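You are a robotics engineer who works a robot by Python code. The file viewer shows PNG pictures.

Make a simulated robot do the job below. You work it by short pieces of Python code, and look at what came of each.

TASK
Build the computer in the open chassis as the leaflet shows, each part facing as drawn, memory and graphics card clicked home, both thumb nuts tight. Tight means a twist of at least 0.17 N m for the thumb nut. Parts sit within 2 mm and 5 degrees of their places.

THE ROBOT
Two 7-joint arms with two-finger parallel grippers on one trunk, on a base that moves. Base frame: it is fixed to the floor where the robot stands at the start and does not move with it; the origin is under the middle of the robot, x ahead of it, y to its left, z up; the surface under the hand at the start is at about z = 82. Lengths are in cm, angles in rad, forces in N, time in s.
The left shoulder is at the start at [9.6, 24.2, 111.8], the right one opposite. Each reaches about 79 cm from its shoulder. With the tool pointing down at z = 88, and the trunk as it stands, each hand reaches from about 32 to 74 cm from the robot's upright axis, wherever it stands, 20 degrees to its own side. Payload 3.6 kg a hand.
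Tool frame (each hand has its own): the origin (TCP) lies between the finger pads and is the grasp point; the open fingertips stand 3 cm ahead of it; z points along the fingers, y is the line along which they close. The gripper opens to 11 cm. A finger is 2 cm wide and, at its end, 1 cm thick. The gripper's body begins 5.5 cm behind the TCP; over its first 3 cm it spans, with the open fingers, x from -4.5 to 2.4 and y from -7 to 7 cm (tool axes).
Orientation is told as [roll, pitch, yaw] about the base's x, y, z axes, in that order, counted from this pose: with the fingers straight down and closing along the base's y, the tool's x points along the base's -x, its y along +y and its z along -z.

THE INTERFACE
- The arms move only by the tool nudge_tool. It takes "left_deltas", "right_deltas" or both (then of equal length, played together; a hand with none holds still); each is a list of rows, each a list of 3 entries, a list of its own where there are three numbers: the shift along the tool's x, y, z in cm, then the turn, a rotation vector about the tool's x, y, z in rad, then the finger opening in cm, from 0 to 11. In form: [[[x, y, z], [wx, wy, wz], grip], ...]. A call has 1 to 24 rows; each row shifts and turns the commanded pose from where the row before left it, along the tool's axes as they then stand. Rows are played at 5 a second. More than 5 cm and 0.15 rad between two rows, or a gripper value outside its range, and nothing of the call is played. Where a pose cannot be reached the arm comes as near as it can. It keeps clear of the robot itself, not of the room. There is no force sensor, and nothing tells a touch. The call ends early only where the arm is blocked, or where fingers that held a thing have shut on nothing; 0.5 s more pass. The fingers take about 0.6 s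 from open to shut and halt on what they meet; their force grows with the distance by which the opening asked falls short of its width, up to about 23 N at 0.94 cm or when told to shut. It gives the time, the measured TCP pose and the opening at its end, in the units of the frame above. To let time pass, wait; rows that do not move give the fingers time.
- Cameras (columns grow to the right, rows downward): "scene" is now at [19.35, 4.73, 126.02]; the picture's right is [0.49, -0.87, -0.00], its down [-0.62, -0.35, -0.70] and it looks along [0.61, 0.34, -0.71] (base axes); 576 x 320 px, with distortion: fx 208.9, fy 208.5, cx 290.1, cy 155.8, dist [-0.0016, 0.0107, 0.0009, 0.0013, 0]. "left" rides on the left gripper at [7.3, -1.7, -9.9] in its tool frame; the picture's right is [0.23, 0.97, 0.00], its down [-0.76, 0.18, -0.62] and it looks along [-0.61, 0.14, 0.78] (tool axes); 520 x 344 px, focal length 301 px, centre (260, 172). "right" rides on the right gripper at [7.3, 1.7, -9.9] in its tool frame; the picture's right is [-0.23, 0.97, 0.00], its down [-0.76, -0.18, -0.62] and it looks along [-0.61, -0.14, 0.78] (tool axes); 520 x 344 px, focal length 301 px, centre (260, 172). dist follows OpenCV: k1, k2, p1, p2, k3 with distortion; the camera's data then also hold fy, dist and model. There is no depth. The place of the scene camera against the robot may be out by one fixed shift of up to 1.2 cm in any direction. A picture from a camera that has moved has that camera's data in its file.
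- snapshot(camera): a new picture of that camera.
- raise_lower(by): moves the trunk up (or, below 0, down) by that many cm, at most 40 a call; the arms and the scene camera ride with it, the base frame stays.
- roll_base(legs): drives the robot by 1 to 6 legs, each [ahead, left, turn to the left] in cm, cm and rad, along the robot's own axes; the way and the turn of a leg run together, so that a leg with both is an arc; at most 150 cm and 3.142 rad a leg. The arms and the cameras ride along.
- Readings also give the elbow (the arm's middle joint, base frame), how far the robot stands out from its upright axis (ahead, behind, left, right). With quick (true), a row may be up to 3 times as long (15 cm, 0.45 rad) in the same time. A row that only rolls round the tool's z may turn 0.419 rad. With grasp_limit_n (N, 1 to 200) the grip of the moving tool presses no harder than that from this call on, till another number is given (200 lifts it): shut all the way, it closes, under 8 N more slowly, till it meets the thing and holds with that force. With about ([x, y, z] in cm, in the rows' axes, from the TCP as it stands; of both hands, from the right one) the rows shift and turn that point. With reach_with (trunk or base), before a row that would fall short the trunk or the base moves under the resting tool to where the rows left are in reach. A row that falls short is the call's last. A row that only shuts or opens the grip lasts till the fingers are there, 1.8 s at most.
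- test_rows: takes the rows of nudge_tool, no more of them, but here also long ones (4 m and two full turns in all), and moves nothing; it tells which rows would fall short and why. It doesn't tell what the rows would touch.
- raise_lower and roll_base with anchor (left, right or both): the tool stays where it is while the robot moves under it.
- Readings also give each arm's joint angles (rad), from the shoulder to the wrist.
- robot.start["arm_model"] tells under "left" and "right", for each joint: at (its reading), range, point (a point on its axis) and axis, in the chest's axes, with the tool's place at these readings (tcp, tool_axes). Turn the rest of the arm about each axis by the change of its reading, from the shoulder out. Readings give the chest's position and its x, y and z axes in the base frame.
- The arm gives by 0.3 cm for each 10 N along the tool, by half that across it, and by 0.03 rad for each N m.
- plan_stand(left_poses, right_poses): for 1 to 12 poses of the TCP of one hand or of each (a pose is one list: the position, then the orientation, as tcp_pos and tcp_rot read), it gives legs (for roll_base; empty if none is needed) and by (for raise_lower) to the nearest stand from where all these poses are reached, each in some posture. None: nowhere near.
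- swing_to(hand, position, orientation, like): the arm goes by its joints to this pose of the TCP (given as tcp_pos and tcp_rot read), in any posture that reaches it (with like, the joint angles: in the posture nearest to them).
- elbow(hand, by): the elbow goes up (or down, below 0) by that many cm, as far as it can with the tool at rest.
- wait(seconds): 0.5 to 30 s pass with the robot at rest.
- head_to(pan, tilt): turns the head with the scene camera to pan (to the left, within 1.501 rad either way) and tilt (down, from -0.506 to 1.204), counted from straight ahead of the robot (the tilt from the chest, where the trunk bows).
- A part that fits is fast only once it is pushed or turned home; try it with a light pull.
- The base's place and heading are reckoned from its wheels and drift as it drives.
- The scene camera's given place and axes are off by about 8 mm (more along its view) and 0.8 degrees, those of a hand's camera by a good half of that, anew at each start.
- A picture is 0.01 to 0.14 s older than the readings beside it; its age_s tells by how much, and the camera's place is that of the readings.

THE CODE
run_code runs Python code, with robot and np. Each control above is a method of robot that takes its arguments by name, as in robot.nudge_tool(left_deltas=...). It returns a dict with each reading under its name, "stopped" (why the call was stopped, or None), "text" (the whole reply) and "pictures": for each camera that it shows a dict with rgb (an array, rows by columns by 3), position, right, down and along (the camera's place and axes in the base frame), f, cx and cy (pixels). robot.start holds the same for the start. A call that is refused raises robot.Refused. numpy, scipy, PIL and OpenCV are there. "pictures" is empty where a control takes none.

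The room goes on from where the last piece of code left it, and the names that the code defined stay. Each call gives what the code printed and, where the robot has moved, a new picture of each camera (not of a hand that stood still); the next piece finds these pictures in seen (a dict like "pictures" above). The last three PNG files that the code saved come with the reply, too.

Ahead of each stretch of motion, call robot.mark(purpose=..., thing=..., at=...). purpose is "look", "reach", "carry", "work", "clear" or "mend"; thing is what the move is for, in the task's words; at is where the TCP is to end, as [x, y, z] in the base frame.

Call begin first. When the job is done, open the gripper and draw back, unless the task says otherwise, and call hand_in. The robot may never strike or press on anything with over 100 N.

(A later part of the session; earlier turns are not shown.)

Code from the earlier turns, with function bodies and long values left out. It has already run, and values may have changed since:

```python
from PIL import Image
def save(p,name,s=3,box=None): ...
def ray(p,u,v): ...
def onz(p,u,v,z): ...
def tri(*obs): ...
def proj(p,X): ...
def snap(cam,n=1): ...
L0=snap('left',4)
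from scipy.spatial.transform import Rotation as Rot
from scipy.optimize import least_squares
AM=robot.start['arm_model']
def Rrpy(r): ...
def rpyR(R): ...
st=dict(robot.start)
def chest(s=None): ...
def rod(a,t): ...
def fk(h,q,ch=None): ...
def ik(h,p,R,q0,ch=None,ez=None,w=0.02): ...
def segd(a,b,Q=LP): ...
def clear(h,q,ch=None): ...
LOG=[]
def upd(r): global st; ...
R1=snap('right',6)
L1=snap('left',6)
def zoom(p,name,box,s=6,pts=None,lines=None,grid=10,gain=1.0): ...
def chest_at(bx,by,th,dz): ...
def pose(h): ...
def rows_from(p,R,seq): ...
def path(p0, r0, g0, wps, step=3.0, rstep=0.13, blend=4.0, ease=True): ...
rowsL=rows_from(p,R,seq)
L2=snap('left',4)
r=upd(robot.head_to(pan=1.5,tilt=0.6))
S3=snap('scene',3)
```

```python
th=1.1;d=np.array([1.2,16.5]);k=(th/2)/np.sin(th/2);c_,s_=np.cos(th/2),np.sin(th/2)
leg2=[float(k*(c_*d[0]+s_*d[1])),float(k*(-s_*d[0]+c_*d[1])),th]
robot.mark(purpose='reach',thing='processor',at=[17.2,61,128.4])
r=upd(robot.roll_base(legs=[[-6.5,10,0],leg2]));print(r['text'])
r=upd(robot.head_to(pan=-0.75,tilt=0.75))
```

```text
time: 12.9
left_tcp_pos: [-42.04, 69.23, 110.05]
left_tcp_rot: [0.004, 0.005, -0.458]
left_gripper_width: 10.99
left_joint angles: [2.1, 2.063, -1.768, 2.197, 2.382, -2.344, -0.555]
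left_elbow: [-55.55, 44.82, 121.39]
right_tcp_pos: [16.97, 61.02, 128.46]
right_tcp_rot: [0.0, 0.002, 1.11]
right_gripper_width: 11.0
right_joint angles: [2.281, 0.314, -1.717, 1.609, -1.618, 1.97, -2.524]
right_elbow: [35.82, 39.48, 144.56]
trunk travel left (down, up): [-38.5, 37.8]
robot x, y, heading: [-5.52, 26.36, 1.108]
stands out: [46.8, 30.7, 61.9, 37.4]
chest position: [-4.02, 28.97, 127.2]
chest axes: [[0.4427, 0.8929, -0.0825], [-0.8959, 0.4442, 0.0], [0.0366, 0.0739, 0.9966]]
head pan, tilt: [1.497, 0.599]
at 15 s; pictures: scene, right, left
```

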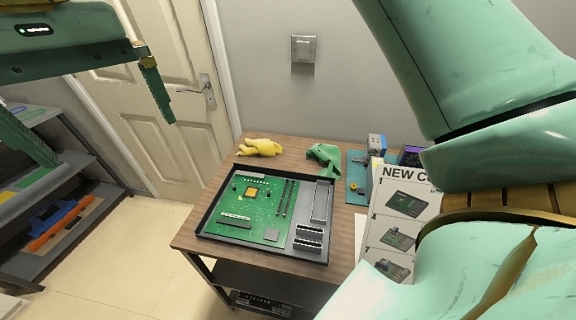

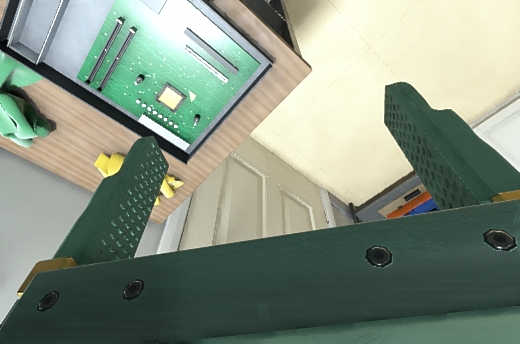

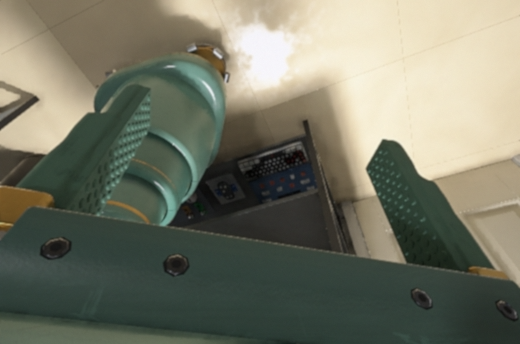

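```python
V={}
def view(name,n=4):
    ps=[robot.snapshot(camera='right') for _ in range(n)]
    p=dict(ps[-1]['pictures']['right']);p['rgb']=np.mean([q['pictures']['right']['rgb'].astype(float) for q in ps],0)
    p['tcp']=np.array(st['right_tcp_pos'],float);p['rot']=np.array(st['right_tcp_rot'],float);p['grip']=st['right_gripper_width'];p['q']=np.array(st['right_joint angles'])
    p['raw']={k:np.array(p[k],float) for k in('position','right','down','along')}
    V[name]=p;return p
view('v0');S4=snap('scene',4)
CMD=dict(p=np.array(st['right_tcp_pos'],float),r=np.array(st['right_tcp_rot'],float),g=11.)
def show():
    print('t',st['time'],'stop',st.get('stopped'),'pos',st['right_tcp_pos'],'rot',st['right_tcp_rot'],'g',st['right_gripper_width'],'| cmd',CMD['p'],CMD['r'],'\n   q',st['right_joint angles'],'elb',st['right_elbow'],{k:float(v) for k,v in clear('right',st['right_joint angles']).items()},[v for k,v in st.items() if 'right joints allow' in k])
def go(wps,step=4.0,rstep=0.14,blend=4.0,test=False,ease=True,quiet=False,**kw):
    wps=[(np.array(p,float),np.array([0,0,r],float) if np.isscalar(r) else np.array(r,float),g) for p,r,g in wps]
    seq=path(CMD['p'],CMD['r'],CMD['g'],wps,step,rstep,blend,ease)
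    rows=rows_from(CMD['p'],Rrpy(CMD['r']),seq)
    if test:
        k=int(np.ceil(len(seq)/24));s2=seq[::-1][::k][::-1]
        print(len(rows),robot.test_rows(right_deltas=rows_from(CMD['p'],Rrpy(CMD['r']),s2))['text']);return
    n=int(np.ceil(len(rows)/24));m=int(np.ceil(len(rows)/n))
    for i in range(0,len(rows),m):
        r=upd(robot.nudge_tool(right_deltas=rows[i:i+m],**kw))
        if r['stopped']:
            print(r['text']);resync();raise RuntimeError('stopped')
    CMD.update(p=wps[-1][0],r=wps[-1][1],g=wps[-1][2])
    if not quiet: show()
    return r
def resync():
    r=np.array(st['right_tcp_rot'],float);r[2]+=2*np.pi*np.round((CMD['r'][2]-r[2])/(2*np.pi))
    CMD.update(p=np.array(st['right_tcp_pos'],float),r=r)
cs=[onz(R1,u,v,83) for u,v in[(319,117.5),(334.5,108),(342.5,119),(328,128)]];print(cs,np.mean(cs,0))
robot.mark(purpose='reach',thing='processor',at=[66,4.6,85.5])
go([([31,55,108],0.3,11)])
view('v1');zoom(V['v1'],'a.png',(0,0,520,260),3,grid=20)
```

```text
[array([65.213,  2.203, 83.   ]), array([63.795,  5.455, 83.   ]), array([66.648,  6.855, 83.   ]), array([68.094,  3.766, 83.   ])] [65.937  4.57  83.   ]
t 17.6 stop None pos [30.91, 54.97, 108.11] rot [0.002, -0.002, 0.296] g 11.0 | cmd [ 31.  55. 108.] [0.  0.  0.3] 
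   q [1.934, 0.799, -1.915, 2.012, -1.941, 1.627, -1.649] elb [47.38, 31.37, 132.5] {'upper': 24.9, 'fore': 25.9, 'hand': 29.8, 'cam': 35.7} [[5.236, -1.396]]
at 18 s; pictures: scene, right, a.png
```

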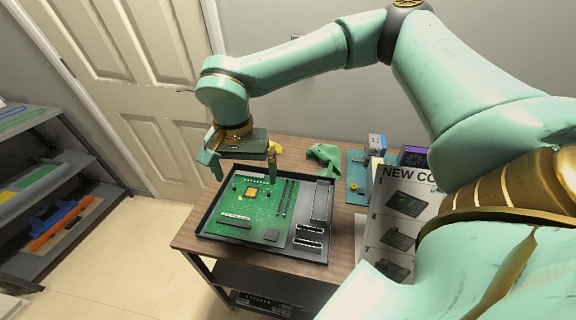

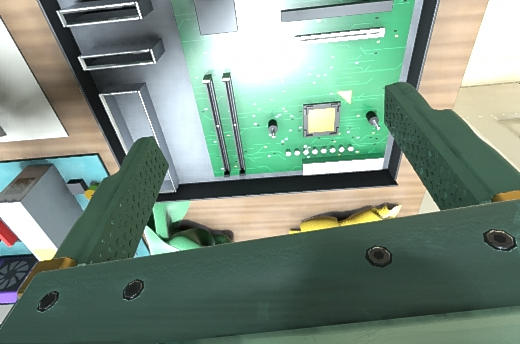

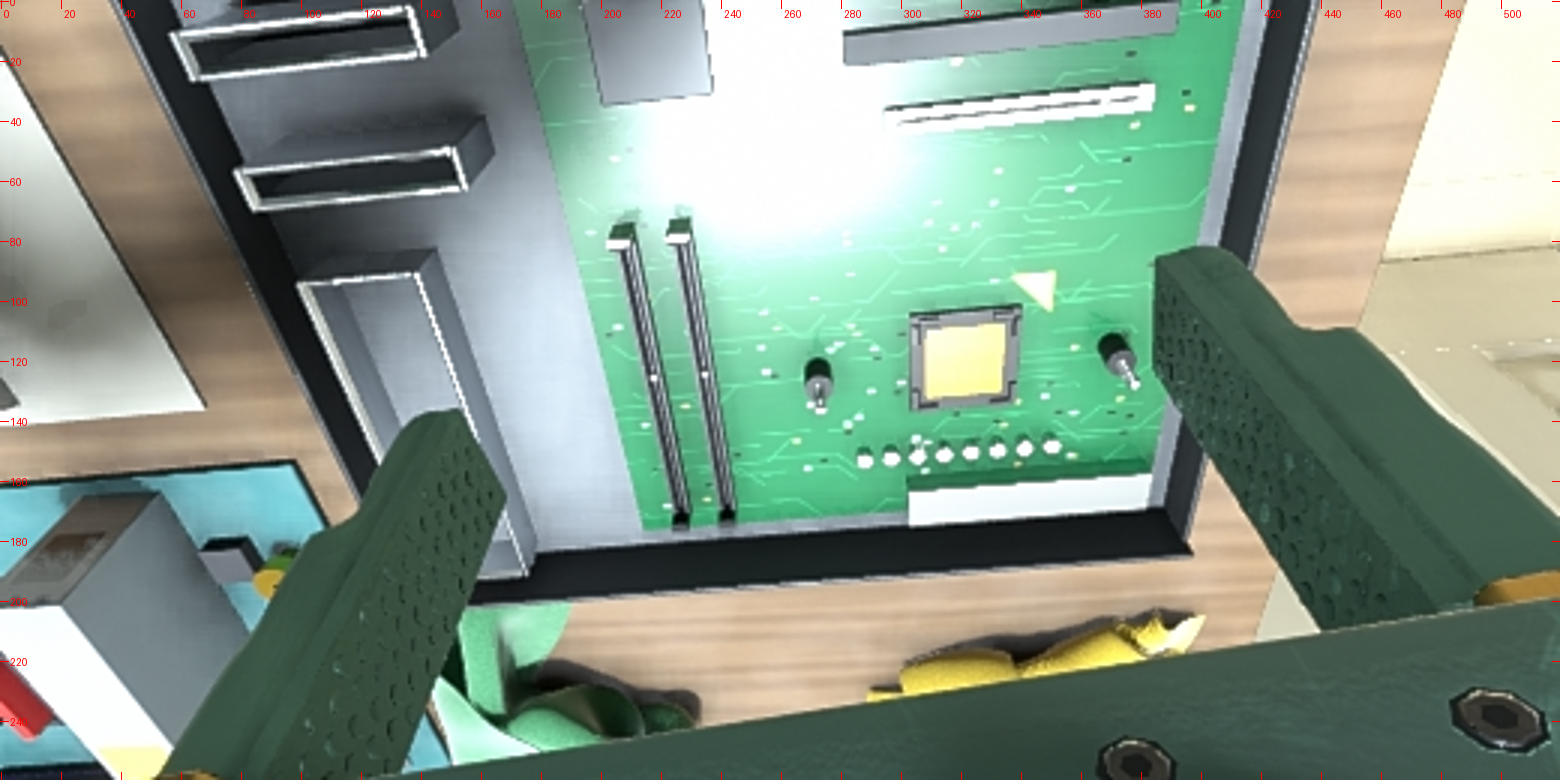

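```python
S5=snap('scene',4)
go([([52,30,116],0.35,8)]);view('v2')
go([([58,7,113],0.45,6)]);view('v3')
zoom(V['v2'],'a.png',(0,0,520,260),3,grid=20);zoom(V['v3'],'b.png',(0,0,520,260),3,grid=20)
im=Image.new('RGB',(1600,1000))
zoom(S3,'t.png',(310,65,400,190),8,gain=1.4);im.paste(Image.open('t.png'),(0,0))
zoom(S5,'t.png',(185,65,295,190),8,gain=1.4);im.paste(Image.open('t.png'),(720,0));
import os;os.remove('t.png');im.save('c.png')
```

```text
t 20.3 stop None pos [51.96, 29.77, 116.14] rot [-0.001, 0.002, 0.354] g 7.95 | cmd [ 52.  30. 116.] [0.   0.   0.35] 
   q [2.049, 1.772, -1.628, 2.061, -2.421, 2.443, -3.018] elb [45.13, 3.19, 125.72] {'upper': 18.8, 'fore': 18.8, 'hand': 11.3, 'cam': 18.9} [[6.283, 0.0]]
t 22.1 stop None pos [54.78, 19.64, 114.62] rot [-0.007, -0.011, 0.389] g 6.79 | cmd [ 58.   7. 113.] [0.   0.   0.45] 
   q [0.67, 2.34, -0.977, 2.032, -1.454, 1.332, -3.011] elb [35.77, 0.55, 144.74] {'upper': 34.0, 'fore': 27.8, 'hand': 11.2, 'cam': 17.4} [[6.109, 0.0]]
at 22 s; pictures: scene, right, a.png, b.png, c.png
```

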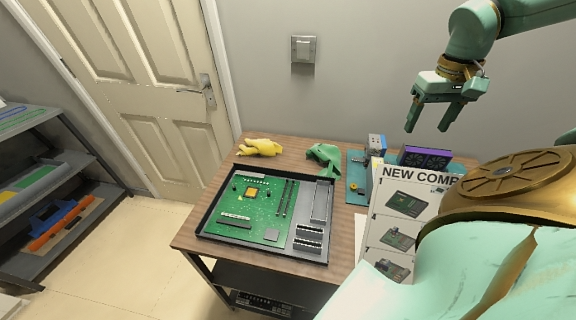

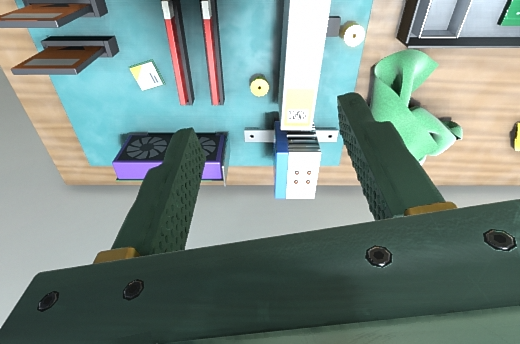

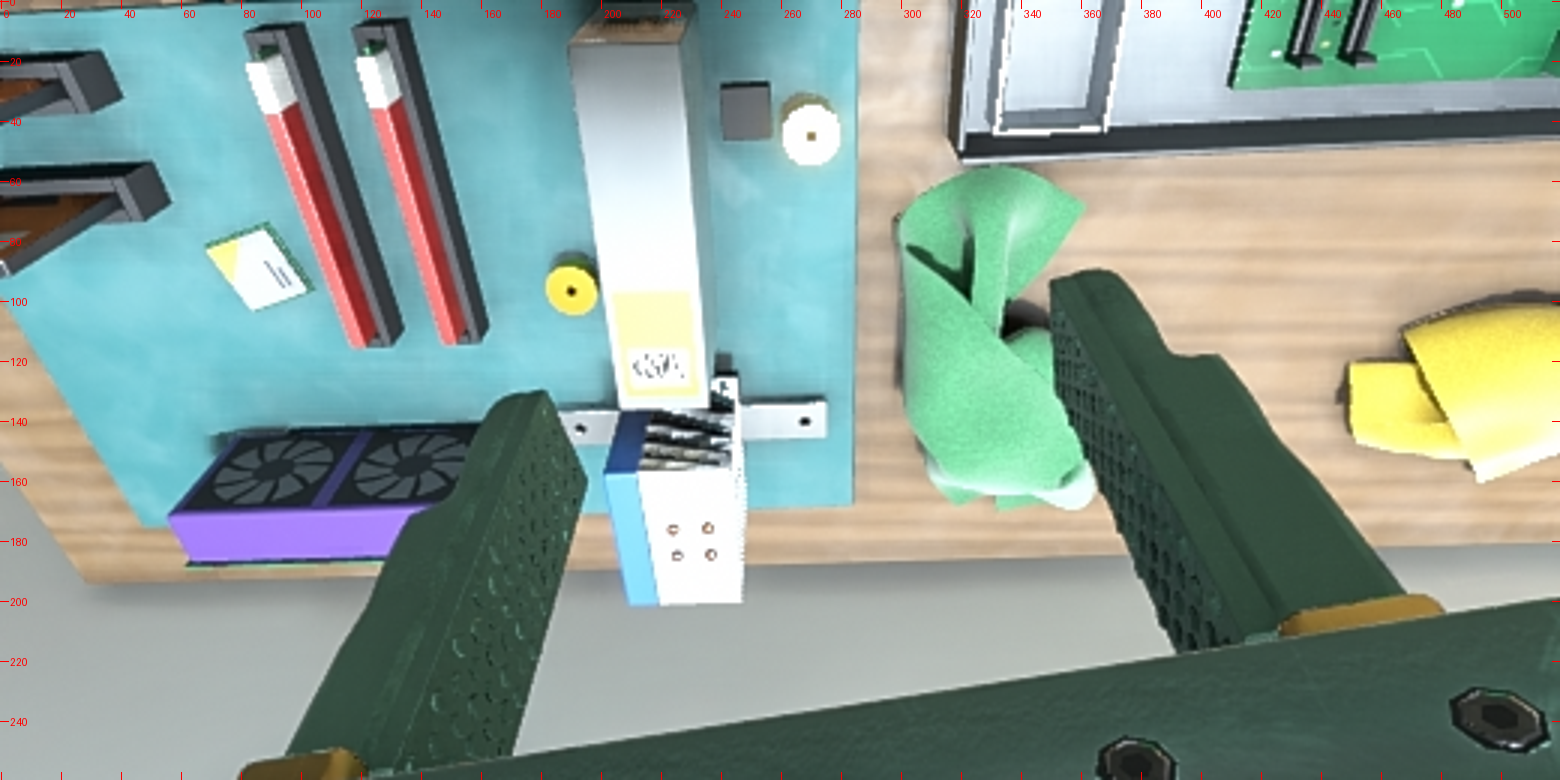

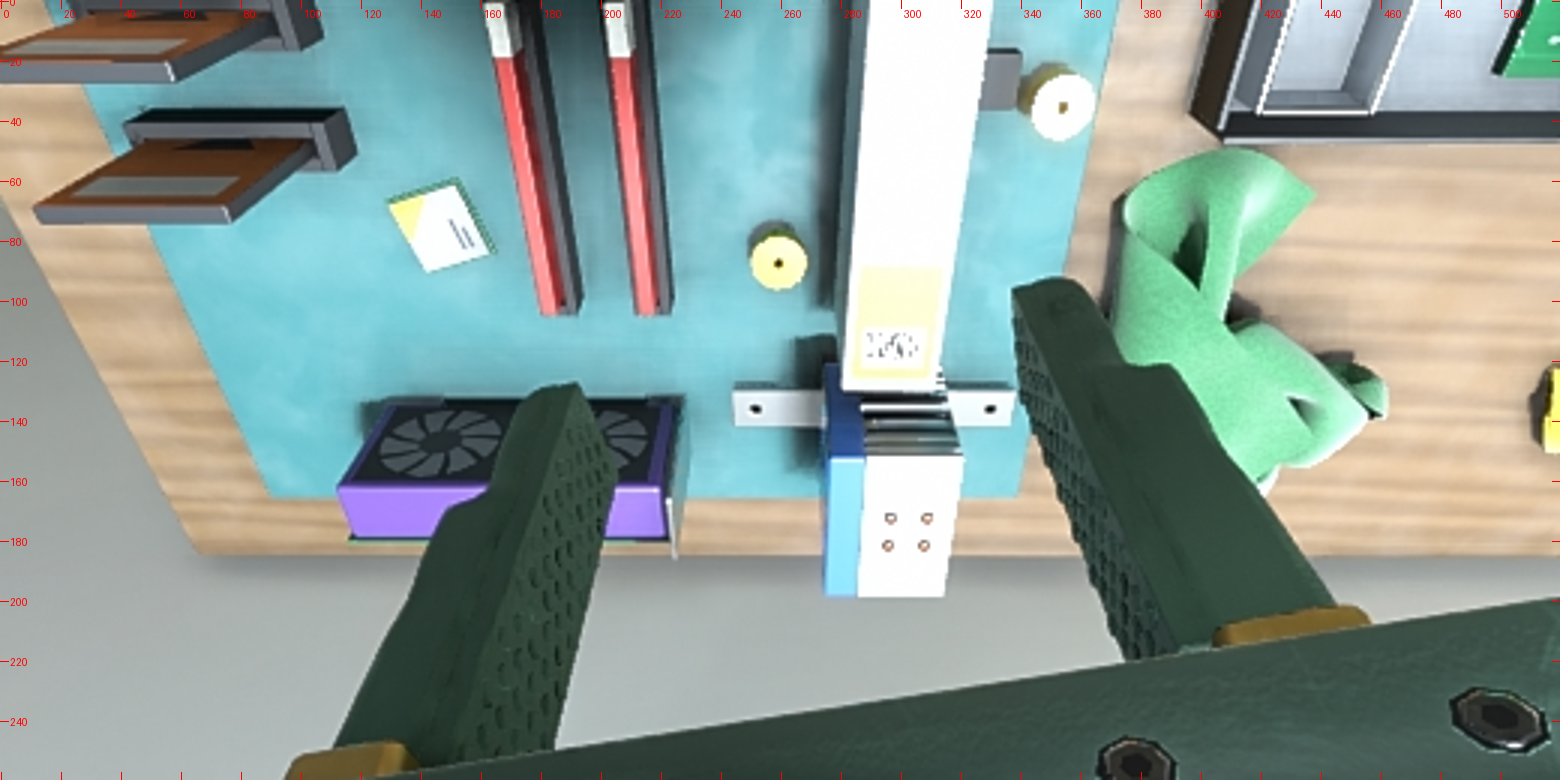

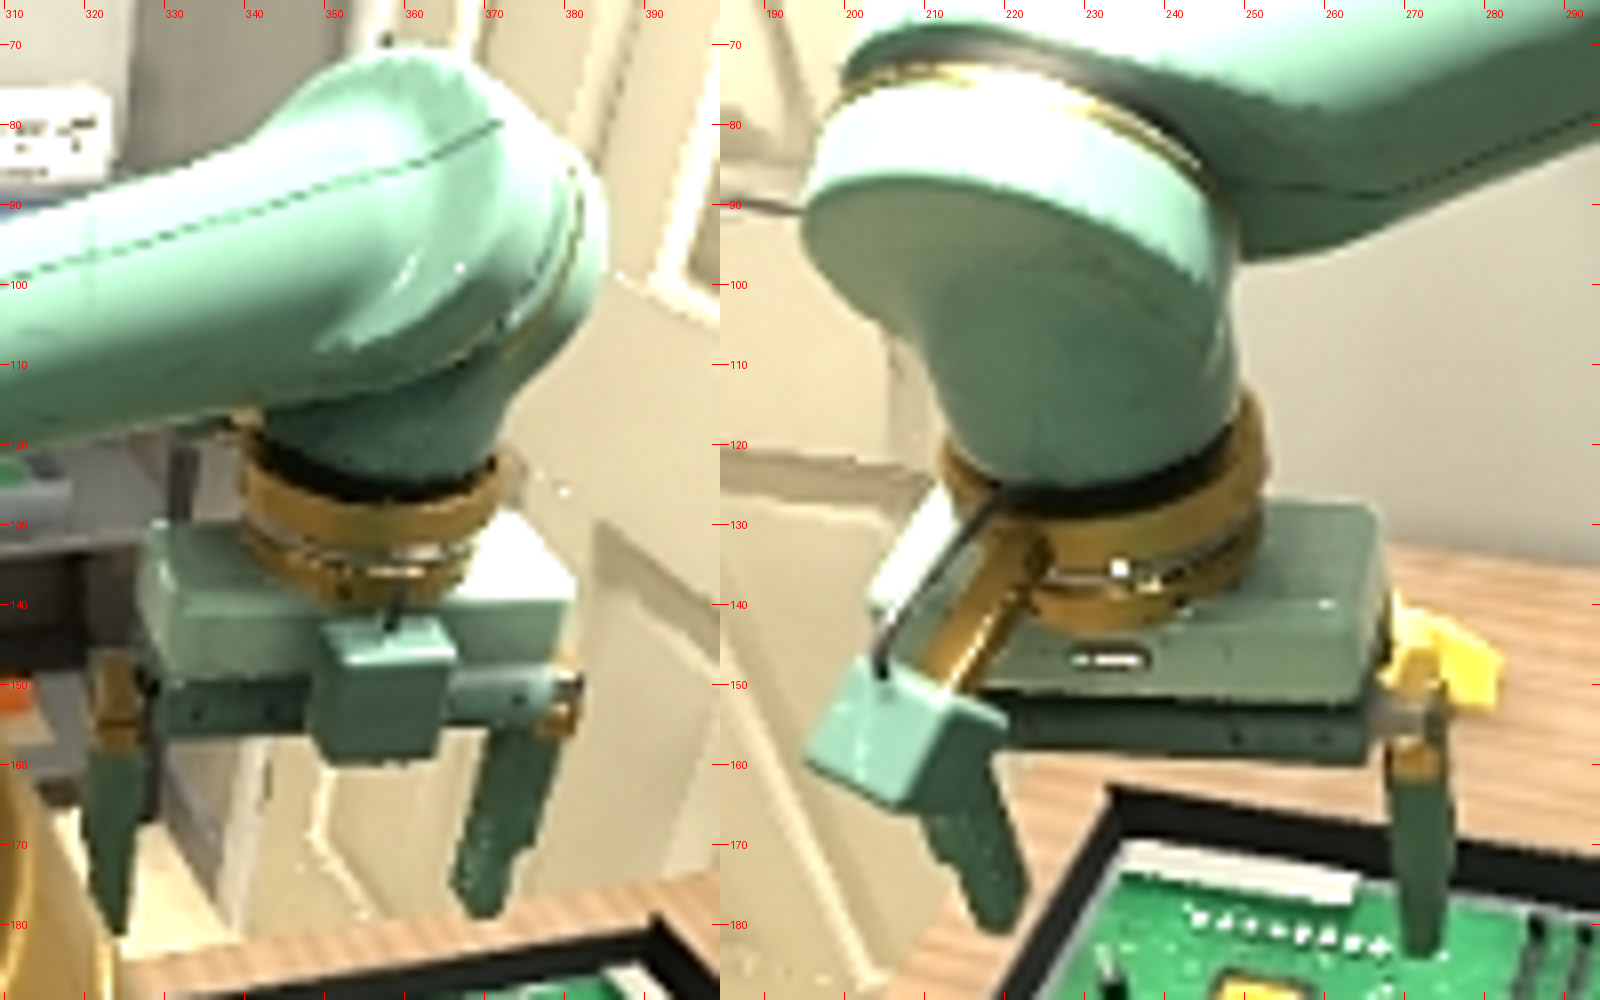

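```python
print(LOG[-1]['text']);resync()
def camR(p): return np.stack([p['right'],p['down'],p['along']],1)
for n,p in V.items():
    R=Rrpy(p['rot']);print(n,R.T@(p['position']-p['tcp']),Rot.from_matrix(R.T@camR(p)).as_rotvec())
for i in range(2):
    r=robot.snapshot(camera='right');print(r['text'],list(r.keys()),r['pictures']['right']['position'],r['pictures']['right']['along'])
zoom(V['v2'],'a.png',(0,0,200,200),6);zoom(V['v3'],'b.png',(0,0,240,200),6)
```

```text
time: 22.1
left_tcp_pos: [-42.05, 69.23, 110.04]
left_tcp_rot: [0.004, 0.005, -0.46]
left_gripper_width: 10.99
left_joint angles: [2.117, 2.065, -1.78, 2.197, 2.389, -2.36, -0.545]
left_elbow: [-55.35, 44.57, 121.14]
right_tcp_pos: [54.78, 19.64, 114.62]
right_tcp_rot: [-0.007, -0.011, 0.389]
right_gripper_width: 6.79
right_joint angles: [0.67, 2.34, -0.977, 2.032, -1.454, 1.332, -3.011]
right_elbow: [35.77, 0.55, 144.74]
right hand out of reach, approached as far as the arm can: row 4 (row 4: joint 7 at its end (1 is at the shoulder); short by 3.2 cm and 0.017 rad)
right joints allow a turn about the tool's z of: [6.109, 0.0]
trunk travel left (down, up): [-38.5, 37.8]
robot x, y, heading: [-5.51, 26.36, 1.108]
stands out: [29.1, 30.7, 62.0, 62.5]
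chest position: [-3.97, 29.08, 127.12]
chest axes: [[0.4434, 0.8926, -0.0821], [-0.8956, 0.4449, -0.0003], [0.0362, 0.0737, 0.9966]]
head pan, tilt: [-0.752, 0.749]
v0 [ 7.215  1.72  -9.946] [-0.478 -0.604  1.724]
v1 [ 7.359  1.706 -9.951] [-0.479 -0.604  1.721]
v2 [ 7.253  1.736 -9.917] [-0.478 -0.603  1.727]
v3 [  7.3     1.681 -10.003] [-0.48  -0.605  1.723]
taken ['stopped', 'text', 'taken', 'pictures'] [ 47.26  18.45 124.53] [ 0.627  0.098 -0.773]
taken ['stopped', 'text', 'taken', 'pictures'] [ 47.26  18.45 124.53] [ 0.627  0.098 -0.773]
at 22 s; pictures: a.png, b.png
```

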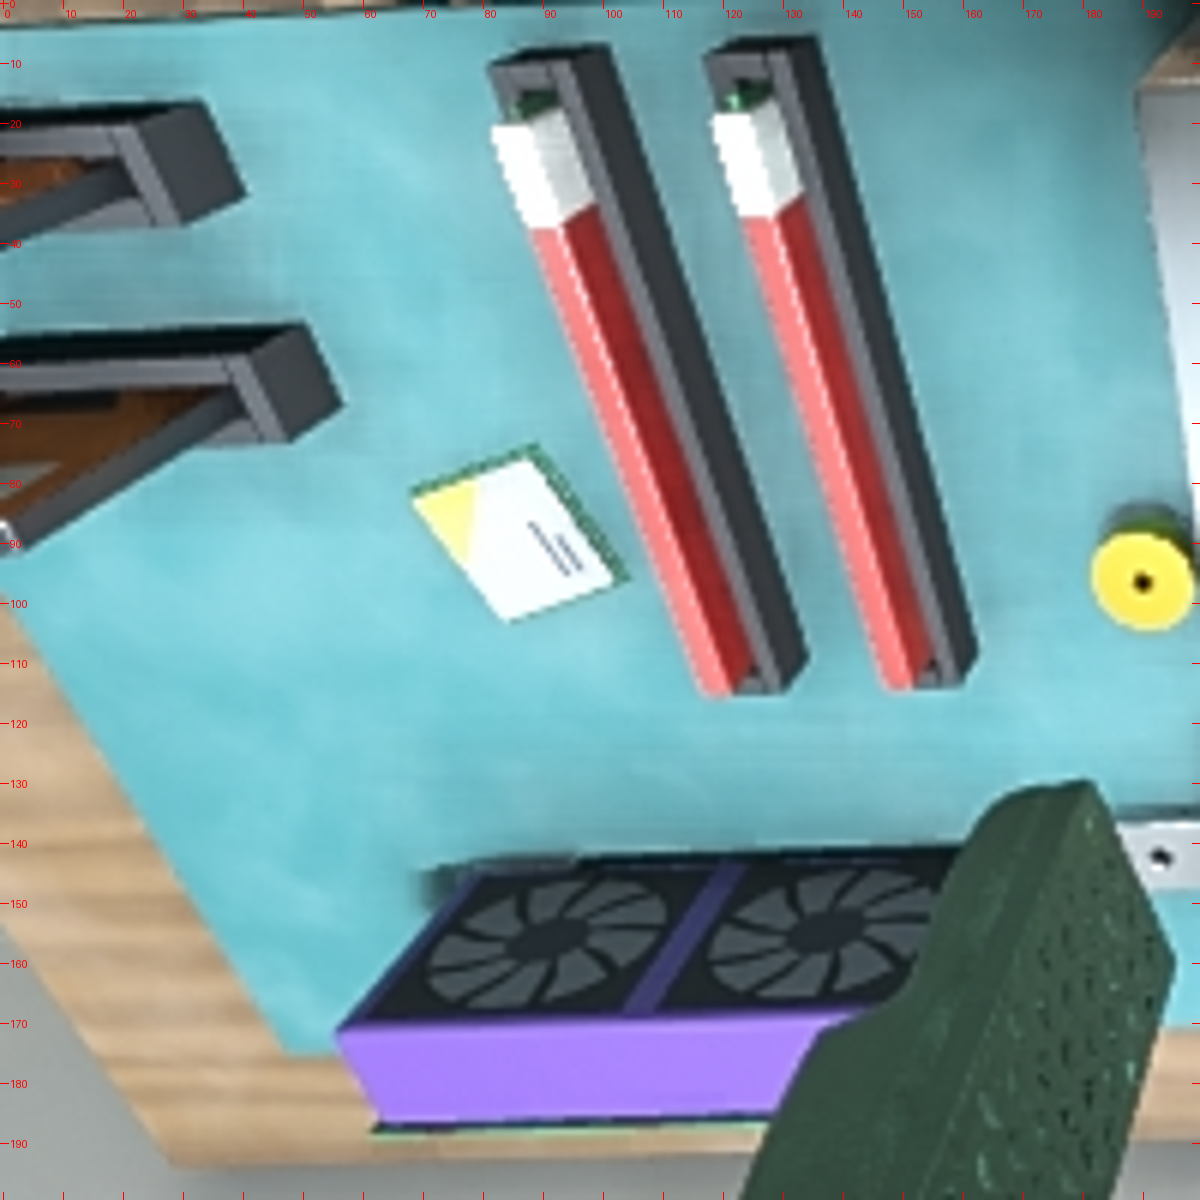

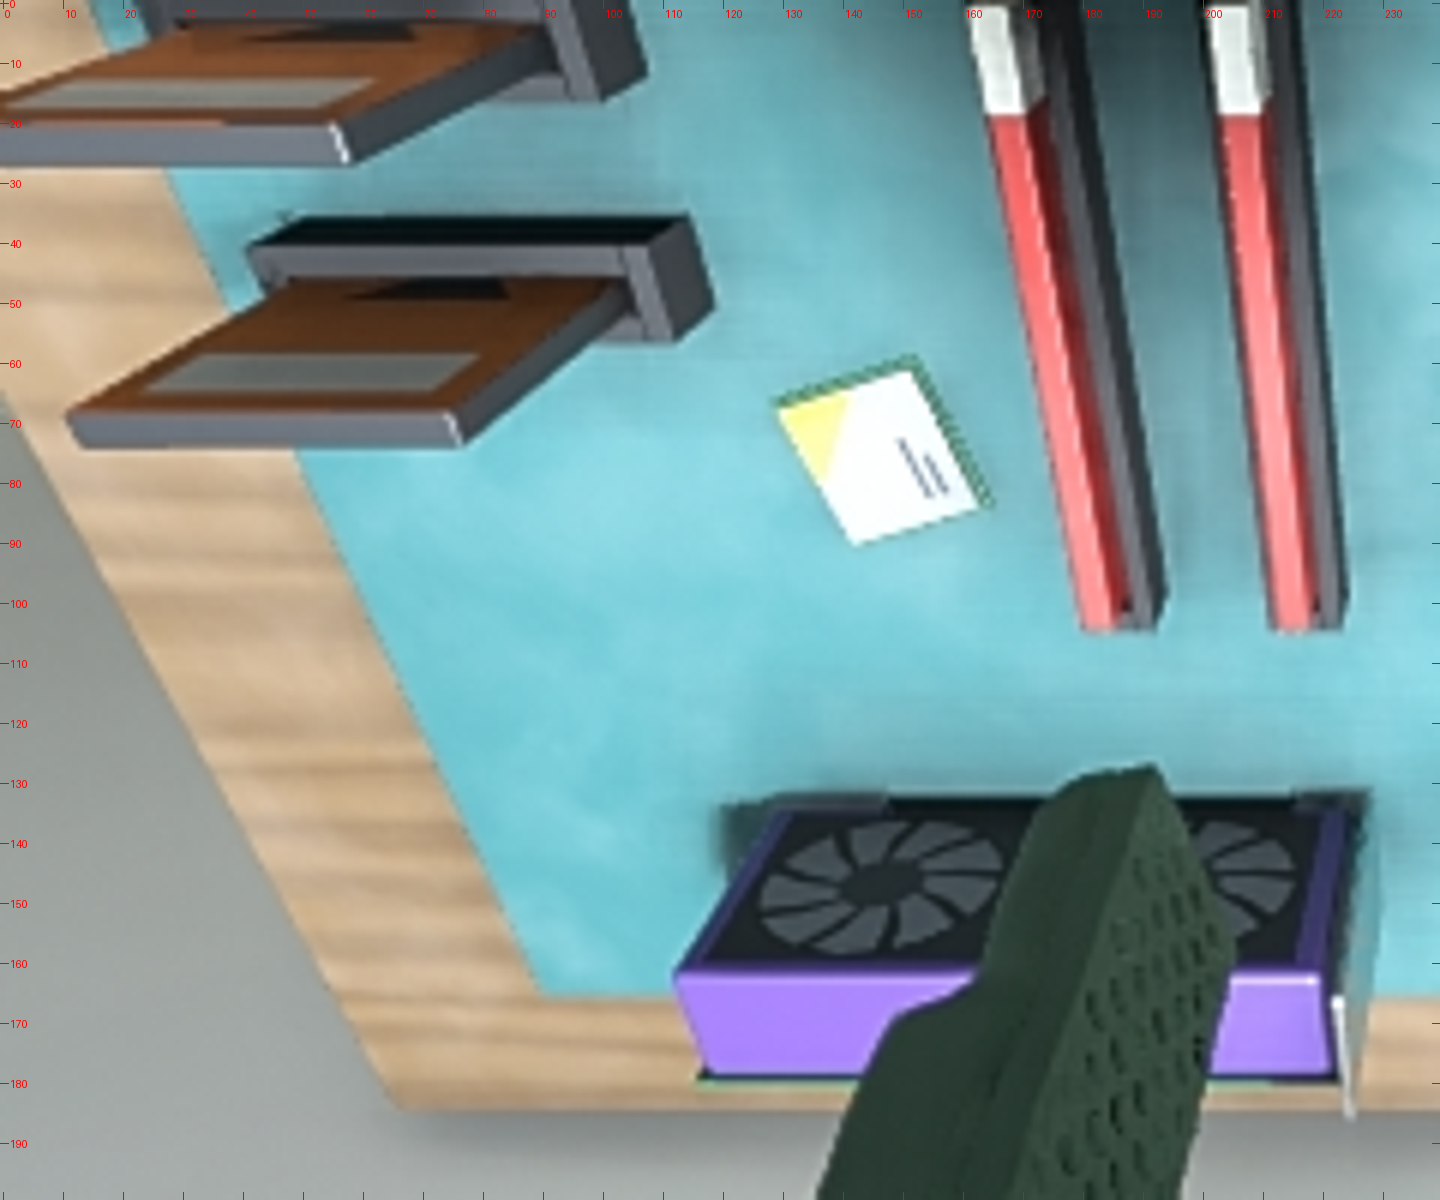

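```python
from scipy.sparse import lil_matrix
M0p=np.array([7.29,1.71,-9.95]);M0R=Rot.from_rotvec([-0.4787,-0.604,1.7237]).as_matrix()
def addview(name,p,sp,sr):
    p=dict(p);p['raw']={k:np.array(p[k],float) for k in('position','right','down','along')};p['sig']=(sp,sr);V[name]=p
addview('R1',R1,np.array([0.5,0.5,0.07]),np.array([0.002,0.002,0.01]))
OBS={}
def ob(pt,**kw):
    OBS.setdefault(pt,{}).update({k:np.array(v,float) for k,v in kw.items()})
def ortho(A):
    u,_,vt=np.linalg.svd(A);return u@vt
def prior(p):
    Rc=ortho(camR(p['raw']));Rt=Rc@M0R.T
    return p['raw']['position']-Rt@M0p,Rt
X={};MOUNT=np.zeros(6);SAMEZ=[];EXTRA=[]
def mount(m=None):
    m=MOUNT if m is None else m
    return M0p+m[:3],Rot.from_rotvec(m[3:6]).as_matrix()@M0R
def setcam(p,t,Rt):
    mp,mR=mount();Rc=Rt@mR
    p.update(position=t+Rt@mp,right=Rc[:,0],down=Rc[:,1],along=Rc[:,2],T=t,RT=Rt)
def BA(verbose=True,spx=0.5):
    global MOUNT
    pts=[k for k,o in OBS.items() if len(o)>=2];vs=sorted({v for k in pts for v in OBS[k]})
    pr=[prior(V[v]) for v in vs];T0=np.array([a for a,b in pr]);R0_=np.array([b for a,b in pr])
    sg=np.array([np.r_[np.ones(3)*V[v].get('sig',(0.04,0.0015))[0],np.ones(3)*V[v].get('sig',(0.04,0.0015))[1]] for v in vs])
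    X0=np.array([X[k] if k in X else tri(*[(V[v],*uv) for v,uv in OBS[k].items()])[0] for k in pts])
    I=np.array([(i,vs.index(v)) for i,k in enumerate(pts) for v in OBS[k]]);UV=np.array([uv for k in pts for uv in OBS[k].values()])
    W=np.array([1/(0.25 if k.startswith('#') else spx) for k in pts for uv in OBS[k]])
    nv=len(vs);G=[[pts.index(k) for k in g if k in pts] for g in SAMEZ];G=[g for g in G if len(g)>1]
    def rep(x):
        mp,mR=mount(x[:6]);d=x[6:6+6*nv].reshape(-1,6);P_=x[6+6*nv:].reshape(-1,3)
        Rt=Rot.from_rotvec(d[:,3:]).as_matrix()@R0_;t=T0+d[:,:3]
        Rc=Rt@mR;c=t+Rt@mp
        q=np.einsum('nij,ni->nj',Rc[I[:,1]],P_[I[:,0]]-c[I[:,1]])
        return 301.4*q[:,:2]/q[:,2:]+PP-UV,d,P_,t,Rt
    def f(x):
        e,d,P_,t,Rt=rep(x)
        return np.concatenate([(e*W[:,None]).ravel(),(d/sg).ravel(),x[:3]/0.35,x[3:6]/0.007]+[(P_[g,2]-P_[g,2].mean())/0.01 for g in G]+[np.atleast_1d(h(x[:6],dict(zip(pts,P_)))) for h in EXTRA])
    x0=np.r_[MOUNT,np.concatenate([V[v].get('d',np.zeros(6)) for v in vs]),X0.ravel()]
    s=least_squares(f,x0,loss='soft_l1',f_scale=2.5,x_scale='jac',max_nfev=40)
    e,d,P_,t,Rt=rep(s.x);MOUNT=s.x[:6];X.update(dict(zip(pts,P_)))
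    for i,v in enumerate(vs): V[v]['d']=d[i];setcam(V[v],t[i],Rt[i])
    for v in V:
        if v not in vs: setcam(V[v],*prior(V[v]))
    cov=np.linalg.inv(s.jac.T@s.jac);sd=np.sqrt(np.diag(cov));SD.update(dict(zip(pts,sd[6+6*nv:].reshape(-1,3))))
    print('rms',np.sqrt((e**2).mean()).round(2),'mount',MOUNT[:3],MOUNT[3:]*1000,'sd',sd[:3],sd[3:6]*1000)
    bad=[(pts[i],vs[j],e[n].round(1).tolist()) for n,(i,j) in enumerate(I) if np.linalg.norm(e[n])>1.3];print('bad',bad[:25])
    if verbose:
        for i,v in enumerate(vs):print(v,d[i,:3],d[i,3:]*1000)
SD={};PP=np.array([259.5,171.5])
for p in V.values(): p['cx'],p['cy']=PP
def px(*names):
    for k in X:
        if any(k.startswith(n) for n in names):print(k,X[k].round(2),SD[k].round(2))
ob('cpu_g',v2=(68.5,82.7),v3=(129,67.8),R1=(319,117.5));ob('cpu_1',v2=(87.5,76),v3=(151,61.2),R1=(334.5,107.3));ob('cpu_2',v2=(101.8,95.8),v3=(162.6,83.8),R1=(342.5,119));ob('cpu_3',v2=(84,103.2),v3=(141.8,90.2),R1=(328,127.8))
ob('matBR',v2=(47,175.2),v3=(89.8,165.3),R1=(290.6,190));ob('tabBR',v2=(28.5,194),v3=(66,184.2),R1=(271.5,209))
ob('matBL',v2=(284,167.5),v3=(338.7,165))
ob('gpu_fr',v2=(55.8,171.3),v3=(112,162),R1=(325.7,180.7));ob('gpu_br',v2=(63.5,186.5),v3=(117.5,177.5),R1=(328.5,190.8));ob('gpu_fl',v3=(219.3,162.3),R1=(402.5,159.2))
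ob('d2_bl',v2=(3,91.3),v3=(76.5,73.8),R1=(314.3,130.3));ob('d2_br',v3=(13,74),R1=(277.5,143.3));ob('d1_bl',v3=(57.5,26.8),R1=(305.5,106))
ob('h2_a',v2=(50,53.3),v3=(114,35.2));ob('h2_b',v2=(56.7,66.8),v3=(118.7,50.5));ob('h2_c',v2=(47.5,73),v3=(112,56.3));ob('h1_b',v2=(40.5,32),v3=(107.5,12));ob('h1_c',v2=(30,37),v3=(100,16.3),R1=(313.3,113))
ob('nutA',v2=(270,44.8),v3=(353.8,35.3),R1=(488,38.5));ob('nutB',v2=(190,96.5),v3=(259,87.2))
ob('holeR',v2=(193,142.2),v3=(251.5,135.8));ob('holeL',v2=(267.8,140),v3=(329.7,135.8),R1=(476.8,113.5))
ob('ram1_f',v2=(118.5,115.5),v3=(182.8,104.3),R1=(363.8,127));ob('ram2_f',v2=(149.3,114.2),v3=(214.7,104.5));ob('ram1_w',v2=(90.5,37.3),v3=(167.3,18.5));ob('ram2_w',v2=(125.8,35.6),v3=(205.8,18.4))
ob('cool_a',v2=(223.7,176),v3=(296.5,172.3));ob('cool_b',v2=(235.5,175.5),v3=(308.5,172.3));ob('cool_c',v2=(225.2,184.5),v3=(295.5,181.3));ob('cool_d',v2=(236.5,184.2),v3=(307.5,181.3))
ob('psu_br',v2=(206,135.7),v3=(280.3,129.5),R1=(448.5,121));ob('psu_bl',v2=(235.3,135),v3=(312,129.5),R1=(472.5,114.5))
OBS['psu_br'].pop('R1')
ob('psu_fl',v1=(20.5,200.5),v2=(226.5,12.5))
ob('ch_BR',v2=(319.5,53.5),v3=(407,46))
ob('bd_BR',v1=(214,176.3),v2=(410.5,29),v3=(499.5,25))
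SAMEZ+=[['matBR','matBL','h2_a','h2_b','h1_b'],['cpu_g','cpu_1','cpu_2','cpu_3'],['gpu_fr','gpu_br','gpu_fl'],['d2_bl','d2_br','d1_bl'],['nutA','nutB'],['holeR','holeL'],['ram1_f','ram2_f','ram1_w','ram2_w'],['cool_a','cool_b','cool_c','cool_d'],['psu_br','psu_bl','psu_fl']]
BA();px('')
```

```text
rms 1.64 mount [-0.005  0.045 -0.031] [-0.481 -5.162  5.307] sd [0.338 0.338 0.35 ] [3.367 5.407 2.623]
bad [('cpu_g', 'R1', [0.4, -1.2]), ('d1_bl', 'R1', [0.8, 2.1]), ('h1_c', 'v2', [-1.3, 0.6]), ('h1_c', 'R1', [-0.5, -21.0])]
R1 [0.123 0.204 0.037] [ 0.709  0.229 11.752]
v1 [-0.01  -0.006  0.002] [-0.227  0.199 -0.503]
v2 [ 0.035 -0.007  0.013] [-1.061 -1.509  0.443]
v3 [-0.025  0.011 -0.028] [ 1.038  0.813 -0.409]
cpu_g [65.53  2.85 83.06] [0.43 0.36 0.46]
cpu_1 [64.1   5.96 83.06] [0.43 0.36 0.46]
cpu_2 [67.11  7.38 83.06] [0.44 0.36 0.46]
cpu_3 [68.62  4.35 83.06] [0.44 0.36 0.46]
matBR [84.61 -6.16 82.82] [0.53 0.39 0.5 ]
tabBR [ 91.12 -12.26  81.75] [0.61 0.42 0.58]
matBL [77.7  37.31 82.82] [0.49 0.42 0.5 ]
gpu_fr [76.27  1.87 90.87] [0.44 0.36 0.47]
gpu_br [79.21  2.19 90.87] [0.46 0.36 0.47]
gpu_fl [74.   16.88 90.87] [0.43 0.36 0.47]
d2_bl [62.84  0.73 92.54] [0.41 0.36 0.44]
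d2_br [63.94 -6.08 92.54] [0.42 0.37 0.44]
d1_bl [58.13 -0.04 92.54] [0.4  0.36 0.44]
h2_a [61.45  1.36 82.82] [0.43 0.37 0.5 ]
h2_b [63.35  1.71 82.82] [0.43 0.37 0.5 ]
h2_c [63.32  1.71 85.23] [0.46 0.42 0.62]
h1_b [58.72  0.97 82.82] [0.42 0.37 0.5 ]
h1_c [58.27  1.82 86.71] [0.42 0.37 0.48]
nutA [56.14 31.67 84.94] [0.39 0.37 0.44]
nutB [64.67 21.07 84.94] [0.42 0.36 0.44]
holeR [73.27 21.19 84.03] [0.44 0.37 0.47]
holeL [71.36 33.46 84.03] [0.43 0.38 0.47]
ram1_f [68.18 10.85 86.29] [0.42 0.36 0.45]
ram2_f [67.53 15.3  86.29] [0.42 0.36 0.45]
ram1_w [57.44  9.2  86.29] [0.4  0.36 0.45]
ram2_w [56.74 13.61 86.29] [0.4  0.36 0.45]
cool_a [71.56 27.14 94.03] [0.39 0.36 0.43]
cool_b [71.3  28.73 94.03] [0.39 0.36 0.43]
cool_c [73.11 27.4  94.03] [0.4  0.36 0.43]
cool_d [72.86 28.99 94.03] [0.4  0.36 0.43]
psu_br [67.3  24.27 90.92] [0.38 0.36 0.4 ]
psu_bl [66.68 28.27 90.92] [0.38 0.36 0.4 ]
psu_fl [51.77 26.3  90.92] [0.37 0.36 0.4 ]
ch_BR [56.02 38.04 86.37] [0.4  0.38 0.5 ]
bd_BR [52.41 49.66 83.73] [0.39 0.36 0.39]
at 22 s; pictures: none, as the robot has not moved
```

```python
OBS['h1_c'].pop('R1');OBS['d1_bl']['R1']=np.array([306,107.5])
def go(wps,step=4.0,rstep=0.14,blend=4.0,test=False,ease=True,quiet=False,**kw):
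    wps=[(np.array(p,float),np.array([0,0,r],float) if np.isscalar(r) else np.array(r,float),g) for p,r,g in wps]
    seq=path(CMD['p'],CMD['r'],CMD['g'],wps,step,rstep,blend,ease)
    return play(seq,wps[-1],test,quiet,**kw)
def play(seq,end,test=False,quiet=False,**kw):
    rows=rows_from(CMD['p'],Rrpy(CMD['r']),seq)
    k=int(np.ceil(len(seq)/24));s2=seq[::-1][::k][::-1]
    t=robot.test_rows(right_deltas=rows_from(CMD['p'],Rrpy(CMD['r']),s2))['text']
    if test: print(len(rows),t);return
    if 'every row is in reach' not in t: raise RuntimeError('not moved: '+t)
    n=int(np.ceil(len(rows)/24));m=int(np.ceil(len(rows)/n))
    for i in range(0,len(rows),m):
        r=upd(robot.nudge_tool(right_deltas=rows[i:i+m],**kw))
        if r['stopped'] or 'out of reach' in r['text'] or 'blocked' in r['text']:
            print(r['stopped'],r['text']);resync();raise RuntimeError('stopped')
        ex=[l for l in r['text'].split('\n') if not l.startswith(('time','left_','right_','right joints','left joints','trunk travel','robot x','stands','chest','head pan'))]
        if ex:print('NOTE',ex)
    CMD.update(p=end[0],r=end[1],g=end[2])
    if not quiet: show()
    return r
for yw in(0.447,0.3,0.15,-1.124):
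    go([([62,8,105],min(yw,0.2),5),([66.35,5.14,94],yw,5),([66.35,5.14,85.8],yw,5)],test=True)
def sweep(tp,yw,q0=None,n=9):
    q=np.array(st['right_joint angles'] if q0 is None else q0);rg=np.array(AM['right']['range']);R=Rrpy([0,0,yw] if np.isscalar(yw) else yw);tp=np.array(tp,float)
    sh=fk('right',q)[2][1];w=tp-19*R[:,2];a=(w-sh)/np.linalg.norm(w-sh);up=np.array([0,0,1.])-a[2]*a;up/=np.linalg.norm(up);rt=np.cross(a,up)
    for sw in np.radians(np.linspace(75,-45,n)):
        nrm=np.cross(a,np.cos(sw)*up+np.sin(sw)*rt);qq=q.copy()
        def f(x):
            p,B,pts=fk('right',x);return np.r_[p-tp,20*Rot.from_matrix(B@R.T).as_rotvec(),(pts[3]-sh)@nrm,0.01*(x-qq)]
        q=least_squares(f,q).x
        print(' ',int(round(np.degrees(sw))),q.round(2),'OK' if np.all((q>rg[:,0])&(q<rg[:,1])) else '--',fk('right',q)[2][3].round(0),[float(v) for v in clear('right',q).values()])
sweep([66.35,5.14,85.8],0.447);print();sweep([66.35,5.14,97],0.447);print();sweep([61.5,9.8,88],0.15)
zoom(V['v1'],'a.png',(260,85,385,165),12)
```

```text
11 right hand would fall short: row 2, 3, 4, 5, 6, 7, 8 (row 2: joint 7 at its end (1 is at the shoulder); short by 2.5 cm and 0.017 rad; another posture of the arm reaches the last pose; with reach_with the robot looks for a place from which the rows are in reach)
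11 right hand would fall short: row 2, 3, 4, 5, 6, 7, 8 (row 2: joint 7 at its end (1 is at the shoulder); short by 2.5 cm and 0.017 rad; another posture of the arm reaches the last pose; with reach_with the robot looks for a place from which the rows are in reach)
11 right hand would fall short: row 2, 4, 5, 6, 8 (row 2: joint 7 at its end (1 is at the shoulder); short by 1.3 cm and 0.017 rad; another posture of the arm reaches the last pose; with reach_with the robot looks for a place from which the rows are in reach)
17 every row is in reach
  75 [ 2.28  1.99 -2.59  1.06 -1.94  1.27 -3.64] -- [ 41.   0. 118.] [13.8, 6.5, 17.8, 14.7]
  60 [ 2.1   1.88 -2.65  1.06 -1.65  1.11 -3.6 ] -- [ 43.   1. 121.] [15.4, 8.6, 17.8, 14.7]
  45 [ 1.86  1.77 -2.64  1.06 -1.34  0.95 -3.61] -- [ 44.   3. 123.] [17.1, 10.5, 17.8, 14.7]
  30 [ 1.32  1.66 -2.33  1.06 -0.99  0.82 -3.69] -- [ 46.   5. 125.] [18.5, 12.0, 17.8, 14.7]
  15 [ 2.81  1.49 -4.06  1.06 -0.6   0.73 -3.85] -- [ 47.   8. 126.] [19.5, 13.1, 17.8, 14.7]
  0 [ 2.17  1.39 -3.65  1.06 -0.18  0.7  -4.07] -- [ 48.  11. 127.] [19.9, 13.8, 17.8, 14.7]
  -15 [ 1.91  1.28 -3.63  1.06  0.22  0.73 -4.31] -- [ 49.  14. 126.] [19.5, 14.3, 17.8, 14.7]
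  -30 [ 1.73  1.17 -3.69  1.06  0.56  0.82 -4.52] -- [ 50.  17. 125.] [18.5, 14.3, 17.8, 14.7]
  -45 [ 1.57  1.06 -3.77  1.06  0.83  0.95 -4.68] -- [ 50.  20. 123.] [16.7, 14.0, 17.8, 14.7]

  75 [ 1.71  2.01 -1.96  1.3  -1.93  1.47 -3.62] -- [ 40.  -3. 125.] [20.5, 14.4, 17.7, 10.2]
  60 [ 1.36  1.96 -1.85  1.3  -1.64  1.27 -3.58] -- [ 41.  -1. 129.] [23.4, 16.4, 17.7, 10.2]
  45 [ 0.94  1.93 -1.68  1.3  -1.34  1.08 -3.59] -- [ 43.   1. 132.] [25.9, 17.9, 17.7, 10.2]
  30 [ 0.51  1.93 -1.48  1.3  -1.    0.93 -3.68] -- [ 44.   4. 135.] [27.6, 18.8, 17.7, 10.2]
  15 [ 0.09  1.96 -1.31  1.3  -0.61  0.82 -3.85] -- [ 46.   7. 136.] [28.2, 19.3, 17.7, 10.2]
  0 [-0.27  2.01 -1.19  1.3  -0.2   0.78 -4.09] -- [ 47.  11. 137.] [28.1, 19.6, 17.7, 10.2]
  -15 [-0.58  2.07 -1.12  1.3   0.18  0.82 -4.36] -- [ 48.  15. 136.] [27.5, 19.7, 17.7, 10.2]
  -30 [-0.85  2.14 -1.1   1.3   0.51  0.93 -4.59] -- [ 49.  19. 135.] [26.2, 19.7, 17.7, 10.2]
  -45 [-1.09  2.21 -1.11  1.3   0.75  1.08 -4.77] -- [ 49.  22. 132.] [24.3, 19.7, 17.7, 10.2]

  75 [ 2.01  2.05 -2.36  1.47 -2.06  1.29 -3.03] -- [ 39.  -3. 121.] [17.0, 6.8, 13.5, 10.2]
  60 [ 1.71  1.94 -2.29  1.47 -1.81  1.07 -2.95] OK [ 41.  -1. 125.] [19.3, 8.9, 13.5, 10.2]
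  45 [ 1.26  1.84 -2.06  1.47 -1.53  0.85 -2.92] OK [ 43.   1. 128.] [21.6, 10.5, 13.5, 10.2]
  30 [ 0.58  1.79 -1.6   1.47 -1.19  0.66 -2.99] OK [ 45.   4. 131.] [23.7, 11.6, 13.5, 10.2]
  15 [-0.12  1.83 -1.12  1.47 -0.72  0.5  -3.21] -- [ 47.   8. 132.] [24.8, 12.3, 13.5, 10.2]
  0 [-0.59  1.93 -0.87  1.47 -0.11  0.44 -3.64] -- [ 49.  13. 133.] [25.0, 12.7, 13.5, 10.2]
  -15 [-0.9   2.04 -0.78  1.47  0.47  0.5  -4.1 ] -- [ 49.  17. 132.] [24.3, 12.9, 13.5, 10.2]
  -30 [-1.13  2.16 -0.78  1.47  0.85  0.66 -4.4 ] -- [ 50.  22. 131.] [23.0, 12.9, 13.5, 10.2]
  -45 [-1.33  2.28 -0.82  1.47  1.08  0.85 -4.57] -- [ 49.  26. 128.] [20.8, 12.8, 13.5, 10.2]
at 22 s; pictures: scene, a.png
```

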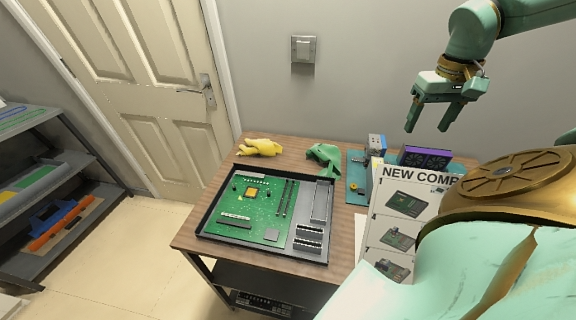

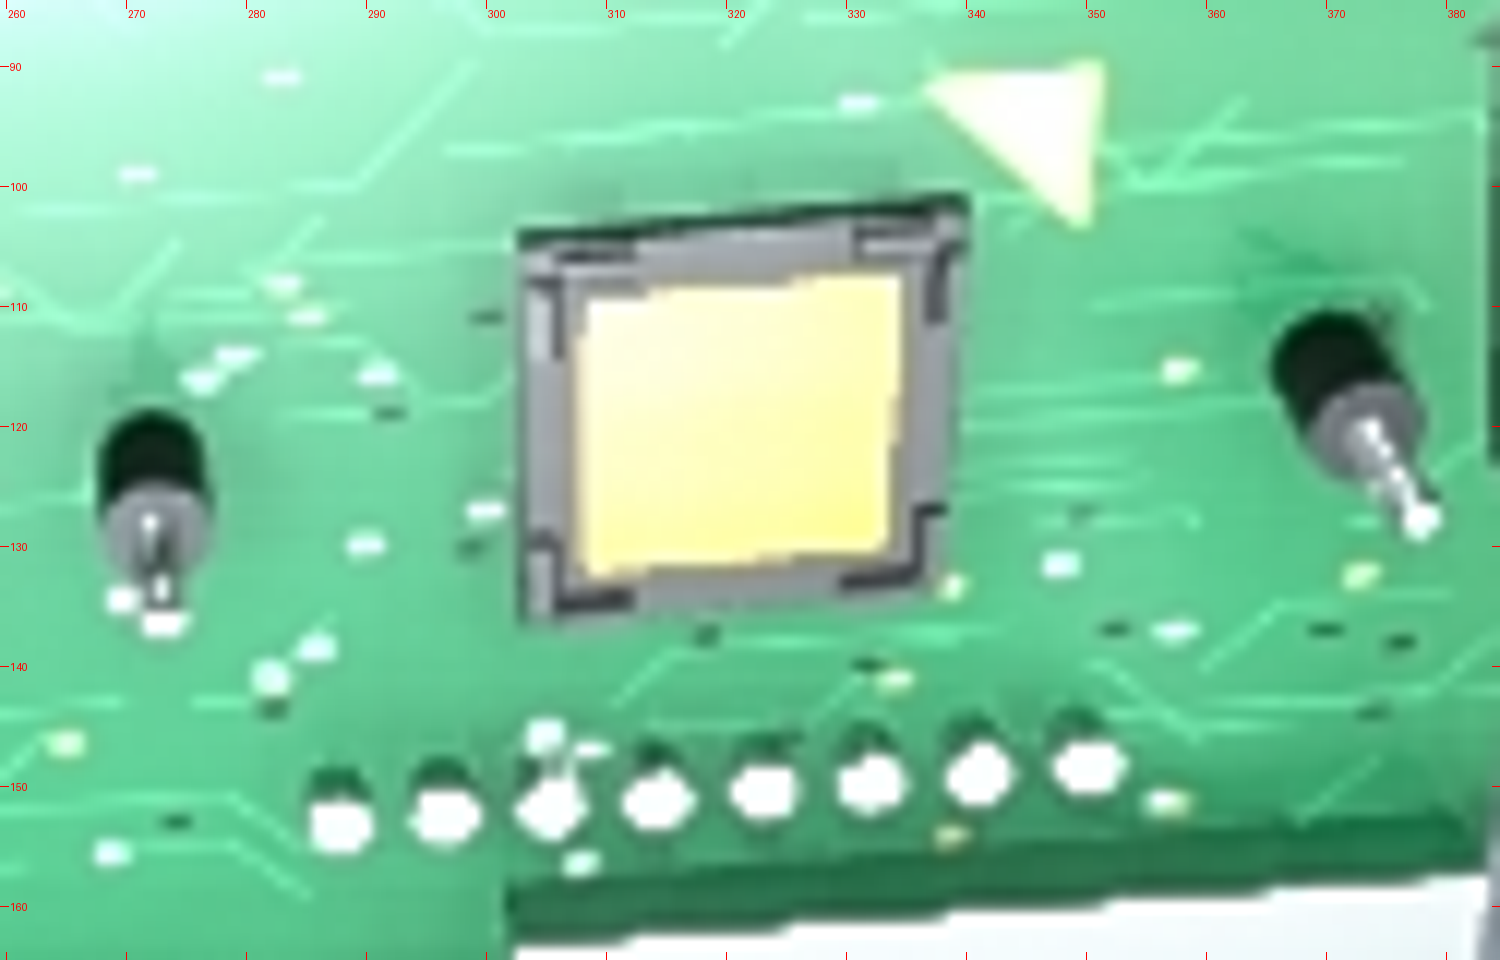

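```python
go([([63.5,11,104],-1.124,5)]);view('v4')
zoom(V['v4'],'a.png',(0,0,520,260),3,grid=20,pts=[X[k] for k in X if k[:2] in('cp','d1','d2','h1','h2','ra','gp','ma')])
```

```text
t 25.0 stop None pos [63.34, 11.15, 103.99] rot [0.003, -0.003, -1.127] g 5.02 | cmd [ 63.5  11.  104. ] [ 0.     0.    -1.124] 
   q [0.627, 2.105, -1.312, 1.606, -1.326, 1.093, -1.808] elb [41.05, 1.62, 138.84] {'upper': 31.3, 'fore': 22.2, 'hand': 15.6, 'cam': 16.5} [[6.283, -1.222]]
at 25 s; pictures: scene, right, a.png
```

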